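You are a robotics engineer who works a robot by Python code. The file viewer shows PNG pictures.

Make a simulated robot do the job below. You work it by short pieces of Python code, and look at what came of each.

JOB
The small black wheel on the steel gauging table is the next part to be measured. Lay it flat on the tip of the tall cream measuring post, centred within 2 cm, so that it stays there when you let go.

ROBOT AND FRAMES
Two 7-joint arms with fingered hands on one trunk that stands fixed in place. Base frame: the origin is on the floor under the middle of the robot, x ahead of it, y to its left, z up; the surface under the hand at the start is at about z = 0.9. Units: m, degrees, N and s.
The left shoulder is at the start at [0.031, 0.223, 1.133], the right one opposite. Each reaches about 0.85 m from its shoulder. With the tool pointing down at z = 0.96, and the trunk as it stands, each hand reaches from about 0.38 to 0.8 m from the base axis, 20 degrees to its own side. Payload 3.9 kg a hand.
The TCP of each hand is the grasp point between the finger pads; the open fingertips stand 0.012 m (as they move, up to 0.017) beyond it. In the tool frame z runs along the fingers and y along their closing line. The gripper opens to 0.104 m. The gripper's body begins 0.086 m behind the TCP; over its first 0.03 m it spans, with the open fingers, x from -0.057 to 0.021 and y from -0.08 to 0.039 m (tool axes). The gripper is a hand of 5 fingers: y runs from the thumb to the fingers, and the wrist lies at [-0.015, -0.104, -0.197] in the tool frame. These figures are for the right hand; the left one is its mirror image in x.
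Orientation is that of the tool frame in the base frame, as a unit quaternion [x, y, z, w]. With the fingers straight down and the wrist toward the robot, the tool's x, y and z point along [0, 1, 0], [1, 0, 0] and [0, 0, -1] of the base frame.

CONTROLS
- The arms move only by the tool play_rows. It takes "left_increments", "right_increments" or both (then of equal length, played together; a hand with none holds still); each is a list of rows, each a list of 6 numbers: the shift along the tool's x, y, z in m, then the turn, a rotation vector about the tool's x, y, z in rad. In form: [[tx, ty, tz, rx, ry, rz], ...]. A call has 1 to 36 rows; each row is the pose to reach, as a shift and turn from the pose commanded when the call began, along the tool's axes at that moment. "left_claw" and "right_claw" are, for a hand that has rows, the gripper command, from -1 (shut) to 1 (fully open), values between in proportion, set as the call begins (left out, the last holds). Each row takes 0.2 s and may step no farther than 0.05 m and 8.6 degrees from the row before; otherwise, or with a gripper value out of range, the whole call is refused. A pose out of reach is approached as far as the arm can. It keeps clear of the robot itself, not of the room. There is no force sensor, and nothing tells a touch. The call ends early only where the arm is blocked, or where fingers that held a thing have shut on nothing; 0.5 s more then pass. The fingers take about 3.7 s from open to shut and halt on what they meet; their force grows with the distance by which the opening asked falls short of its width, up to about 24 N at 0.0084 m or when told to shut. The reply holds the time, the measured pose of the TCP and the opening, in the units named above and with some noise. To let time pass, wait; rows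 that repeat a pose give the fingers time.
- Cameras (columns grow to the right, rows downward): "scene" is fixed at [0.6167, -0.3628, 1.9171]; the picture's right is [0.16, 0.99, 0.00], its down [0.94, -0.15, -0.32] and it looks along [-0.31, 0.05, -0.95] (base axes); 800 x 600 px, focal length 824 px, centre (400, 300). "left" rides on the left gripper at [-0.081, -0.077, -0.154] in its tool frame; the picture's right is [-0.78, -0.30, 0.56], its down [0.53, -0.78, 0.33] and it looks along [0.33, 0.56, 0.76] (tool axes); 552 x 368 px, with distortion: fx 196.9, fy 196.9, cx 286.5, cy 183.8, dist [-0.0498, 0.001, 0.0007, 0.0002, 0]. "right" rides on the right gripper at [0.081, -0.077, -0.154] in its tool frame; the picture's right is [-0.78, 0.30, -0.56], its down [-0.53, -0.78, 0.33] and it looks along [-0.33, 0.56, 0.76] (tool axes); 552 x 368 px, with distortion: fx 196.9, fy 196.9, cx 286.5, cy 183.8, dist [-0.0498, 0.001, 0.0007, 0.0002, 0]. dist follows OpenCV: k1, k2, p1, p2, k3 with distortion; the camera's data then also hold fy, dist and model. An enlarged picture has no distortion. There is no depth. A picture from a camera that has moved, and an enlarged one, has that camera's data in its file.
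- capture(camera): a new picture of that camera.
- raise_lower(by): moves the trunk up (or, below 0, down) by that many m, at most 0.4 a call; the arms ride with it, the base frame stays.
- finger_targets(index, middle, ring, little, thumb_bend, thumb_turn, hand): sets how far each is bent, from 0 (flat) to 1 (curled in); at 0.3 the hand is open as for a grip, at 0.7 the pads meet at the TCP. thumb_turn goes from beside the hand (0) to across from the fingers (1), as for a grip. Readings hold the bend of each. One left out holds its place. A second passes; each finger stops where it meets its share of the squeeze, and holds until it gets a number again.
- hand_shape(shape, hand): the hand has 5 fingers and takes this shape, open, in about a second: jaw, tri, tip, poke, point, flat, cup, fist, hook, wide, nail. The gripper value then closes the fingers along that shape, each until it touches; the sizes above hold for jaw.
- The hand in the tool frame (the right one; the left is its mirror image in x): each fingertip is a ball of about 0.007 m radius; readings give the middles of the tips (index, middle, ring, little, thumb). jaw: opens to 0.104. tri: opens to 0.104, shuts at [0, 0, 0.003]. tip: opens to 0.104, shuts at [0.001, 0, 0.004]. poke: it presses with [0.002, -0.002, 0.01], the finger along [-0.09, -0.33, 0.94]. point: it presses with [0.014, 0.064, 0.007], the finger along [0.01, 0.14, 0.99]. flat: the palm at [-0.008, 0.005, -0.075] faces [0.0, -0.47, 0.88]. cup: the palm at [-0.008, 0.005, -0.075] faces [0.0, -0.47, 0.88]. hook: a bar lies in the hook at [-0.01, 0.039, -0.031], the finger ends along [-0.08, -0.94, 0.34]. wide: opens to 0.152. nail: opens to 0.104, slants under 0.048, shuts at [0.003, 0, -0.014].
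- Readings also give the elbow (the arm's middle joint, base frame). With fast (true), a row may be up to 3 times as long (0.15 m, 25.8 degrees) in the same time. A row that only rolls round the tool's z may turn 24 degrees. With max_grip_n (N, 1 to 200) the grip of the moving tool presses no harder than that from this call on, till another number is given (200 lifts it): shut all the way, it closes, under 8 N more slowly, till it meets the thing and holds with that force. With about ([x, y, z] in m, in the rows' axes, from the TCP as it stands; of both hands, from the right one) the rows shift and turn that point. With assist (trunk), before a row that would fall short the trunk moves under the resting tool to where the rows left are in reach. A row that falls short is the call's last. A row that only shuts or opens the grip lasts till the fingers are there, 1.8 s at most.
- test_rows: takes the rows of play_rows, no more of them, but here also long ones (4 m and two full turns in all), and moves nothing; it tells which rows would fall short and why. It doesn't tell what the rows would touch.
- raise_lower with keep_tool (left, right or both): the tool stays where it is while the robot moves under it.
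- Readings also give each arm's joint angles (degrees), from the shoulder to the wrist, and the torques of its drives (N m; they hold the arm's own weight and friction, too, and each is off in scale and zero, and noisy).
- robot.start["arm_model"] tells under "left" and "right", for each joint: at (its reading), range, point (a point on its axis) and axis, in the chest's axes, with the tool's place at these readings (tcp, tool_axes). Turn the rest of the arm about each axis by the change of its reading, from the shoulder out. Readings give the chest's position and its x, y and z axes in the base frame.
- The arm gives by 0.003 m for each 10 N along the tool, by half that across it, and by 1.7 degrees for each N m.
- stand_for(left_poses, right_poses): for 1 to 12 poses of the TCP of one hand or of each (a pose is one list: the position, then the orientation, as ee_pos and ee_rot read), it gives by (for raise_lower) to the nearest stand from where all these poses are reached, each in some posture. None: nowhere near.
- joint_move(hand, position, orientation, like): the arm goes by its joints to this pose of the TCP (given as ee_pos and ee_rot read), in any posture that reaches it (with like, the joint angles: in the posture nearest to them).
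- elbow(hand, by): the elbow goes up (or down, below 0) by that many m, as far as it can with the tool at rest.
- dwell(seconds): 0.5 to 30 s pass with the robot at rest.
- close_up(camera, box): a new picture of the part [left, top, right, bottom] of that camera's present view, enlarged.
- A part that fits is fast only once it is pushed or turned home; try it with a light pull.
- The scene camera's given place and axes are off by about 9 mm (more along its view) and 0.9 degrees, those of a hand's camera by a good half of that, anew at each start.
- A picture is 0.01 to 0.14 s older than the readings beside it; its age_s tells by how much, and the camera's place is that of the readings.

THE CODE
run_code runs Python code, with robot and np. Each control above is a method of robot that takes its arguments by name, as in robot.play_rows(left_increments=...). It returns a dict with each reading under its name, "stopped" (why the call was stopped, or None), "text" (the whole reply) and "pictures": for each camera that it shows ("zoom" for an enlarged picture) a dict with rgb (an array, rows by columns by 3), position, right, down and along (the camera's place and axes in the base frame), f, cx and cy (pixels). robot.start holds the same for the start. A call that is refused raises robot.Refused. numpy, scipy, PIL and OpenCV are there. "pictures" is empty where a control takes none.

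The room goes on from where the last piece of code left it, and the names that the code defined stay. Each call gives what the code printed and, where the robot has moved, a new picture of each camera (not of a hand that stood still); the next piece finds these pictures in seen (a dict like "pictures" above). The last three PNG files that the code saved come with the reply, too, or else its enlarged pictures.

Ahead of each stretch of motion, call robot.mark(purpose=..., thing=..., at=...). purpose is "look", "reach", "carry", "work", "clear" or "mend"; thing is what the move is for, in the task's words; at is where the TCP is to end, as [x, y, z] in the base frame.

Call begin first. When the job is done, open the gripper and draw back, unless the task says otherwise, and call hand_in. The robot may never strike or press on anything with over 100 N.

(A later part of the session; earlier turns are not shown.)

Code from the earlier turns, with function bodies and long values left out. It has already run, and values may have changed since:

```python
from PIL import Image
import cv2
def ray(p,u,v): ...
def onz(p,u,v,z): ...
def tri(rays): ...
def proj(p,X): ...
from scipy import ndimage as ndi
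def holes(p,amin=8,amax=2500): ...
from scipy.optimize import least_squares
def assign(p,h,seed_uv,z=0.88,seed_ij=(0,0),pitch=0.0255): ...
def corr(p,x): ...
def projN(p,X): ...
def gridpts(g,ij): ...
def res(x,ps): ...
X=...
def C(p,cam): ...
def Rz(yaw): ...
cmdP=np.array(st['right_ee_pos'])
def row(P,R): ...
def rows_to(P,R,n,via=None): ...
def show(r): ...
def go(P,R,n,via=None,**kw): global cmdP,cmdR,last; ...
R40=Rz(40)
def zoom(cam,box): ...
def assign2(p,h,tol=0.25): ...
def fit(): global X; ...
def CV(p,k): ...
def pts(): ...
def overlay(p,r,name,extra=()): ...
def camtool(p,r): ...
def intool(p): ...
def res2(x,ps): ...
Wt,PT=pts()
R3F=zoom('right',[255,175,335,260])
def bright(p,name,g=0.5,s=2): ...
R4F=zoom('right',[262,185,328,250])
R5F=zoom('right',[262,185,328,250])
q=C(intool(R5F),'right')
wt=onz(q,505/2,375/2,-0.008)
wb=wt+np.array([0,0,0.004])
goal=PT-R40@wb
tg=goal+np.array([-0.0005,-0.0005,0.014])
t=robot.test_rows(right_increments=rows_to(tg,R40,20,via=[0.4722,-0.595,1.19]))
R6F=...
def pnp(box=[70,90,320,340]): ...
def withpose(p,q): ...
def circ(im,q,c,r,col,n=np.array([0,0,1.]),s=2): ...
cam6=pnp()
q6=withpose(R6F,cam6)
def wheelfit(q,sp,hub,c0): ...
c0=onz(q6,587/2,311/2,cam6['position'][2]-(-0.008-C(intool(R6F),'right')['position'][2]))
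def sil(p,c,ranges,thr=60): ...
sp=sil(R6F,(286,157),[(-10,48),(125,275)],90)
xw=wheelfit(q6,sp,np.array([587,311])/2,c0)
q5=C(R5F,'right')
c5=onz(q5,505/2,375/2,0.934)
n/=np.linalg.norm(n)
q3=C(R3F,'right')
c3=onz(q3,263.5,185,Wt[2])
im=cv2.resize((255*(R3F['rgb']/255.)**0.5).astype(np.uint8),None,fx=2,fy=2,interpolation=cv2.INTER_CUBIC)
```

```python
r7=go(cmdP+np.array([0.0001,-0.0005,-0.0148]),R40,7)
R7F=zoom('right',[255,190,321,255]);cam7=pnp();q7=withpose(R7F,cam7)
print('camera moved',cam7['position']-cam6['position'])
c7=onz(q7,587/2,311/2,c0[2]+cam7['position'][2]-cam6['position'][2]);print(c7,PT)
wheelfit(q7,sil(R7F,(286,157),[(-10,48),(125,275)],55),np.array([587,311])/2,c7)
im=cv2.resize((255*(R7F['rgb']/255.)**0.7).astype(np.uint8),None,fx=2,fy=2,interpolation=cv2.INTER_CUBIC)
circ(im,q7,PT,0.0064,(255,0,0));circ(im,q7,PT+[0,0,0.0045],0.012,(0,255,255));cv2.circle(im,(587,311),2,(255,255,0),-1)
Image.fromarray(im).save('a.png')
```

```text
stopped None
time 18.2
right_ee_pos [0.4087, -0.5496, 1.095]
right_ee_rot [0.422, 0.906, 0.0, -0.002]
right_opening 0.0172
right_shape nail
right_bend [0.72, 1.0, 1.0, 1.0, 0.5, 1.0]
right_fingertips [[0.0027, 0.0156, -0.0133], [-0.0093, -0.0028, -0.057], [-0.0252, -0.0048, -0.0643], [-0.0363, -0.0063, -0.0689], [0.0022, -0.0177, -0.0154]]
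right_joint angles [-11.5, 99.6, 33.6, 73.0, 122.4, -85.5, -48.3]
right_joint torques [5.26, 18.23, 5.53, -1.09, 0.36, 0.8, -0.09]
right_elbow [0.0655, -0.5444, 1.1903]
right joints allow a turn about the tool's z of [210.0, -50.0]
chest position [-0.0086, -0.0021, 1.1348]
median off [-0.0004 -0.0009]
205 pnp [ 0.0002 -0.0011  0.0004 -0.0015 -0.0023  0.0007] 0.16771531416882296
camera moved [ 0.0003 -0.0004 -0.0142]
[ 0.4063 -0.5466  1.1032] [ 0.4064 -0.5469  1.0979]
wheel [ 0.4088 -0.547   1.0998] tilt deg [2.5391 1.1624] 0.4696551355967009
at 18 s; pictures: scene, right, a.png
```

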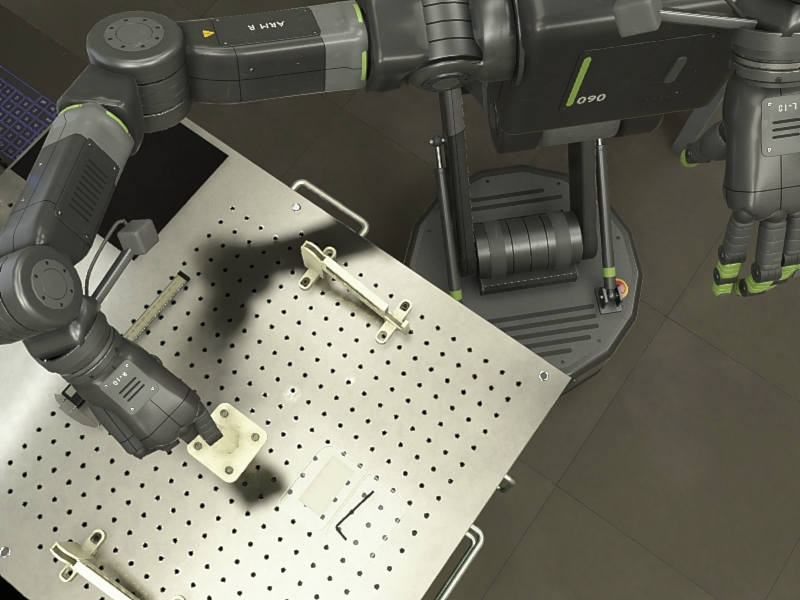

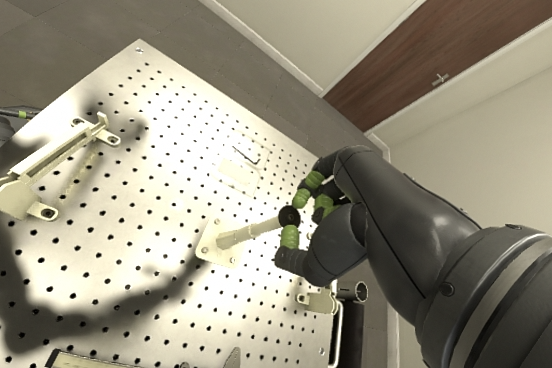

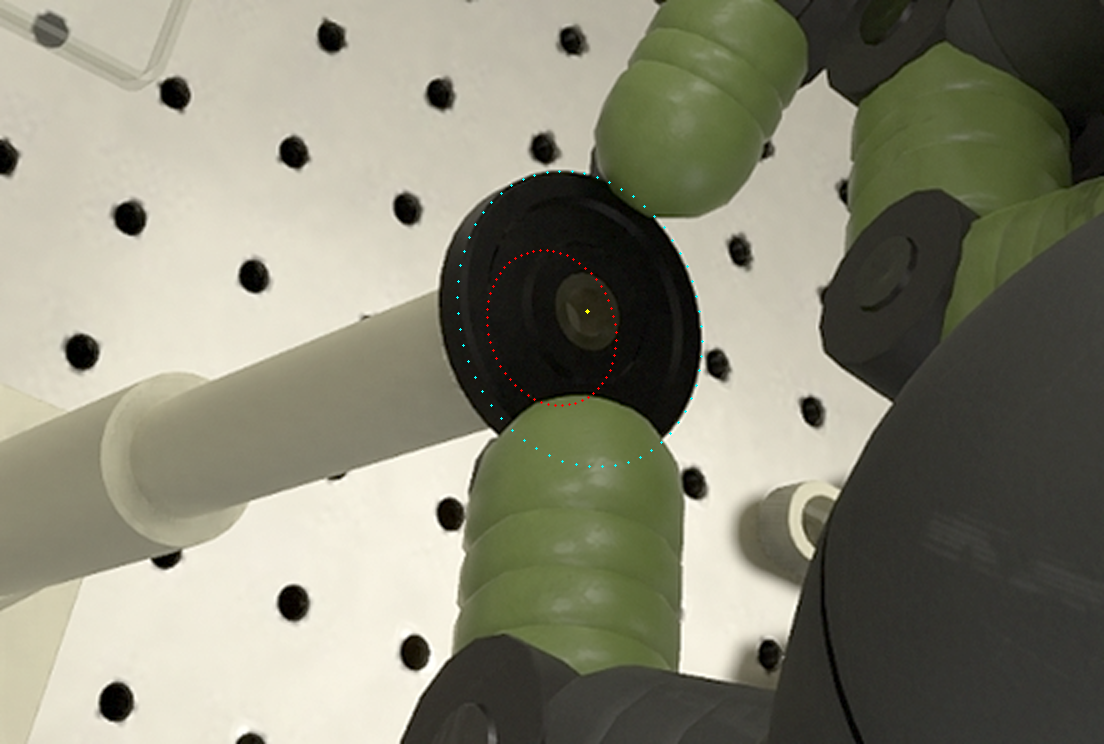

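```python
robot.mark(purpose='clear',thing='small black wheel',at=[0.40,-0.60,1.20])
r8=robot.play_rows(right_increments=[[0]*6],right_claw=-0.15);show(r8)
R8F=zoom('right',[255,190,321,255]);bright(R8F,'a.png',0.7)
```

```text
stopped None
time 19.8
right_ee_pos [0.4093, -0.5492, 1.0936]
right_ee_rot [0.423, 0.906, 0.0, -0.002]
right_opening 0.0444
right_shape nail
right_bend [0.62, 0.93, 0.96, 0.97, 0.4, 1.0]
right_fingertips [[0.001, 0.0285, -0.0139], [-0.0093, -0.0026, -0.0474], [-0.0263, -0.0071, -0.0573], [-0.0359, -0.0094, -0.0621], [0.001, -0.0296, -0.0151]]
right_joint angles [-11.5, 99.6, 33.5, 73.0, 122.4, -85.4, -48.3]
right_joint torques [5.79, 18.39, 6.25, -0.55, 0.5, 0.77, 0.04]
right_elbow [0.0633, -0.544, 1.1911]
right joints allow a turn about the tool's z of [210.0, -50.0]
chest position [-0.0085, -0.0023, 1.1347]
at 20 s; pictures: scene, right, a.png
```

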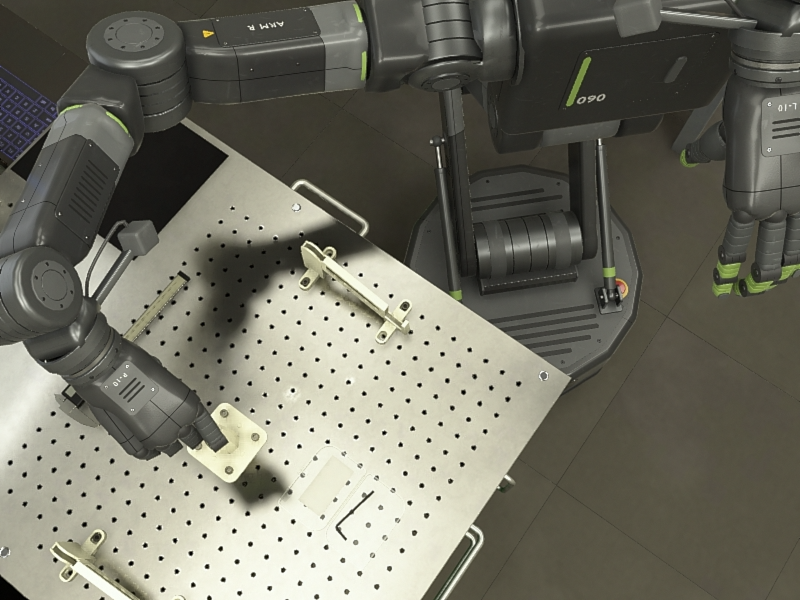

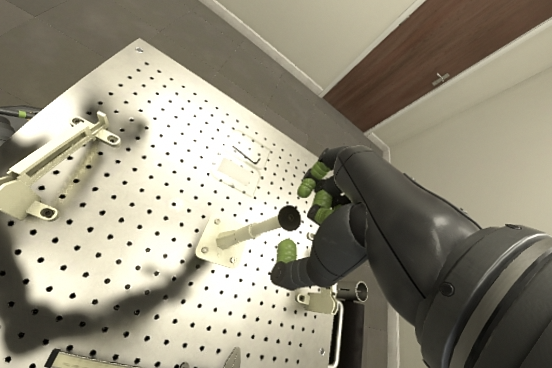

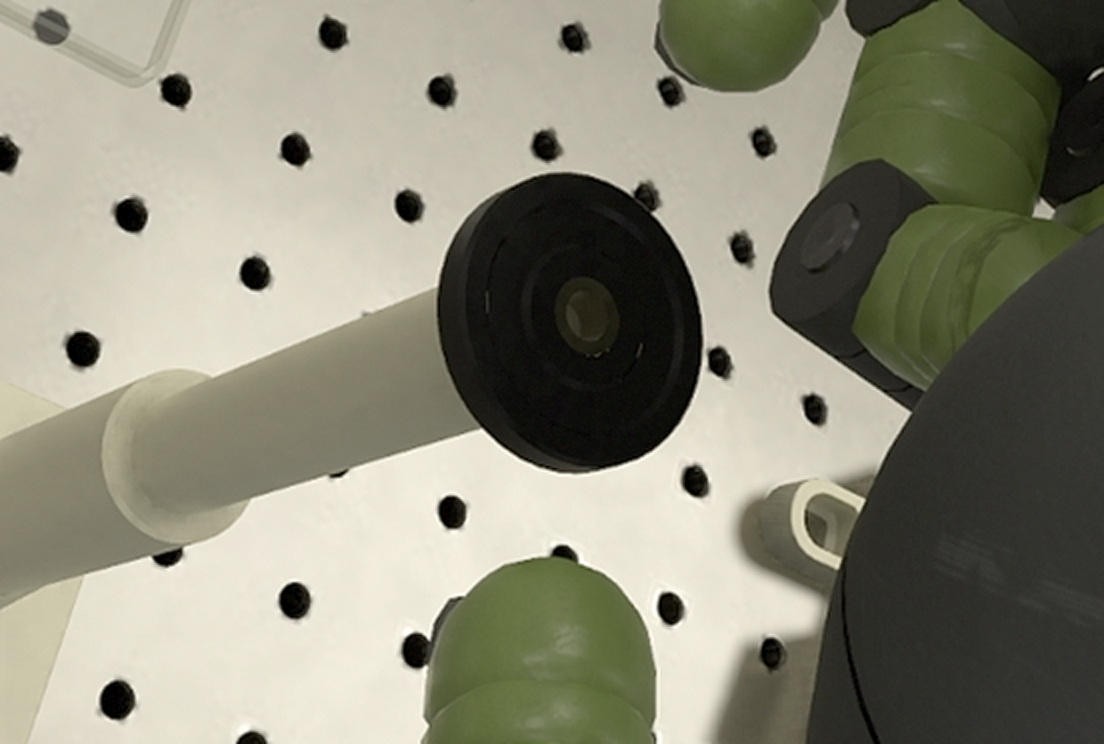

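```python
tg=np.array([0.375,-0.56,1.23]);via=[cmdP[0],cmdP[1],1.20]
t=robot.test_rows(right_increments=rows_to(tg,R40,10,via=via));print(t['text'])
if t['text'].startswith('every'):
    robot.mark(purpose='clear',thing='small black wheel',at=list(map(float,tg)))
    r9=go(tg,R40,10,via=via,right_claw=1)
    S9=zoom('scene',[165,392,215,432]);q9=CV(S9,0)
    im=(255*(S9['rgb']/255.)**0.7).astype(np.uint8).copy()
    circ(im,q9,PT,0.0064,(255,0,0),s=1);circ(im,q9,PT+[0,0,0.004],0.012,(0,255,255),s=1);Image.fromarray(im).save('a.png')
    R9=zoom('right',[215,180,285,250]);bright(R9,'b.png',0.7)
```

```text
every row is in reach
right fingertips at the last pose, as now bent (base frame): [[0.397, -0.539, 1.245], [0.379, -0.568, 1.278], [0.386, -0.582, 1.288], [0.391, -0.592, 1.293], [0.352, -0.577, 1.246]]
stopped None
time 22.1
right_ee_pos [0.3763, -0.5601, 1.2324]
right_ee_rot [0.423, 0.906, 0.0, -0.001]
right_opening 0.0914
right_shape nail
right_bend [0.31, 0.93, 0.95, 0.96, 0.35, 0.97]
right_fingertips [[0.0015, 0.058, 0.0018], [-0.0094, -0.0043, -0.0465], [-0.0248, -0.0068, -0.0557], [-0.0359, -0.0094, -0.0621], [-0.0003, -0.059, 0.0022]]
right_joint angles [-8.2, 113.5, 37.5, 55.2, 129.9, -101.0, -49.9]
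right_joint torques [5.57, 17.55, 4.57, -1.06, 0.45, 0.75, 0.03]
right_elbow [0.0793, -0.5195, 1.2672]
right joints allow a turn about the tool's z of [170.0, -20.0]
chest position [-0.0086, -0.0022, 1.1347]
at 24 s; pictures: scene, right, a.png, b.png
```

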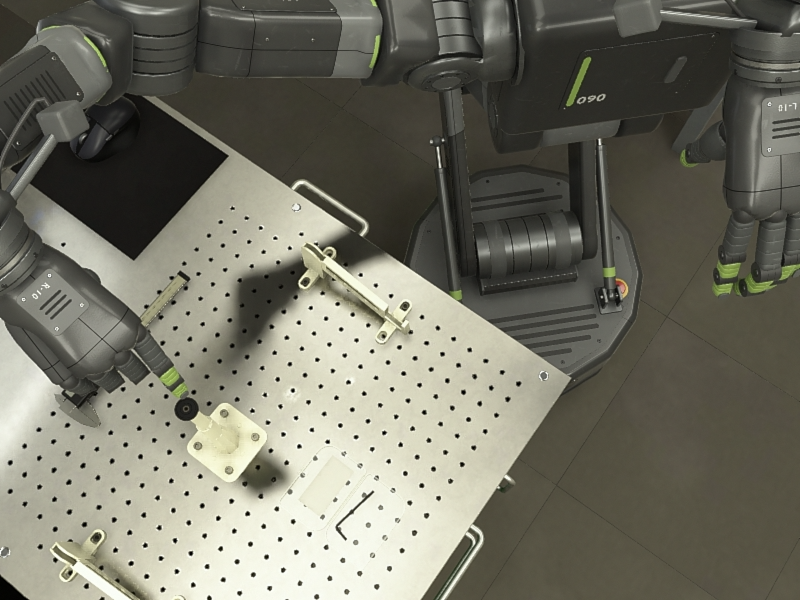

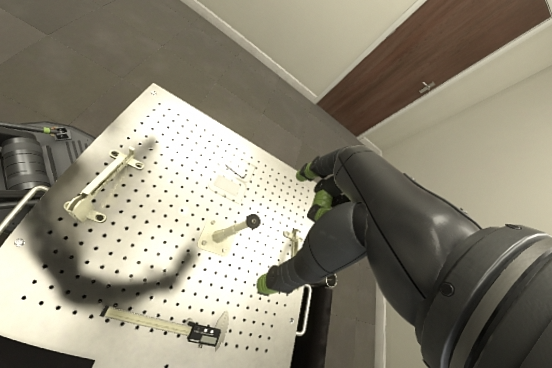

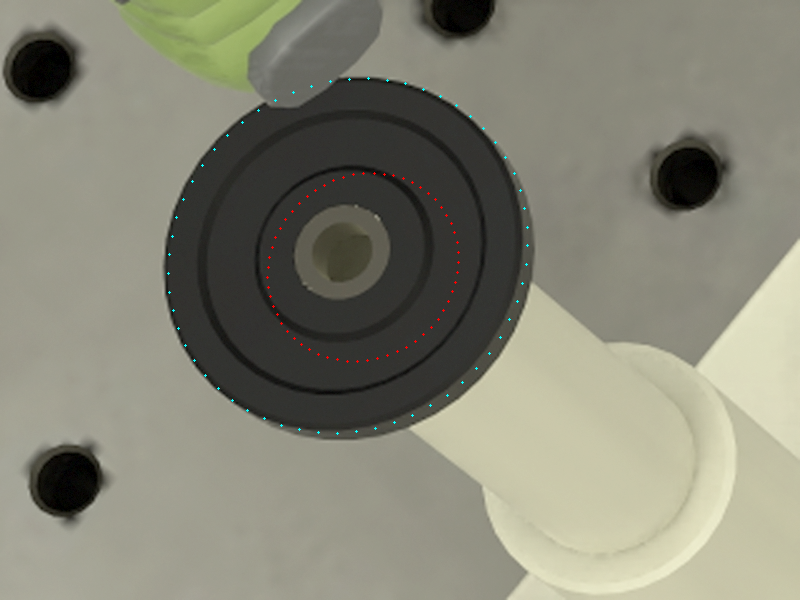

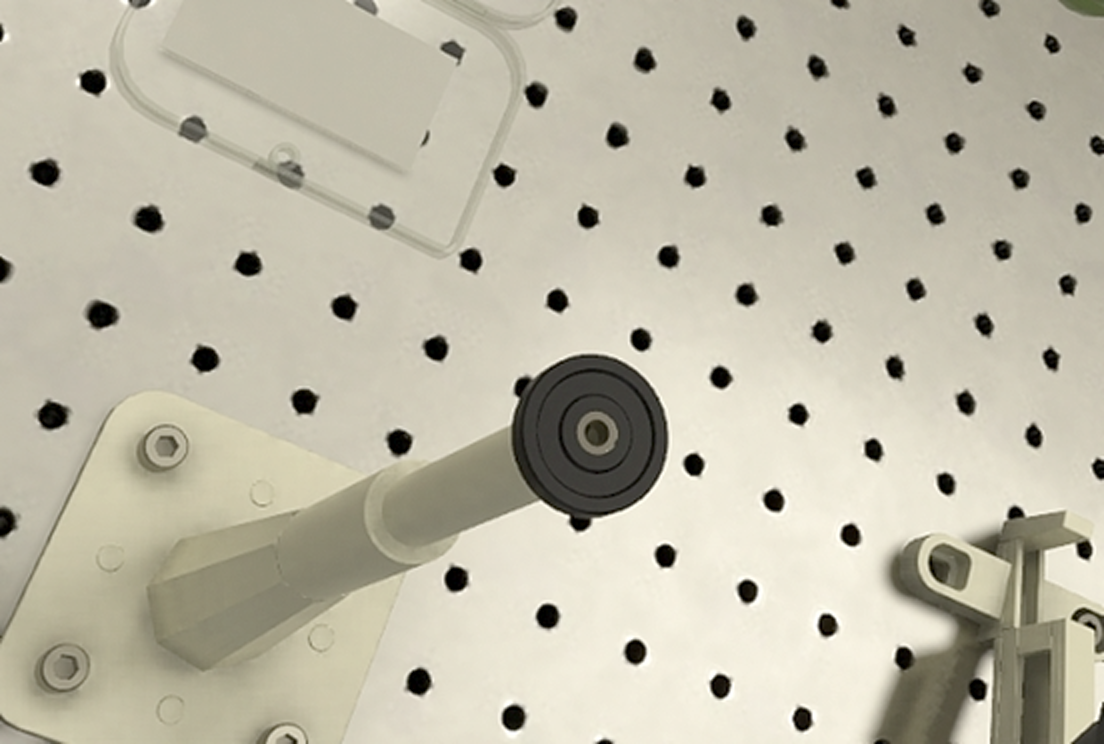

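Request:
hand_in()

```text
Handed in.
```

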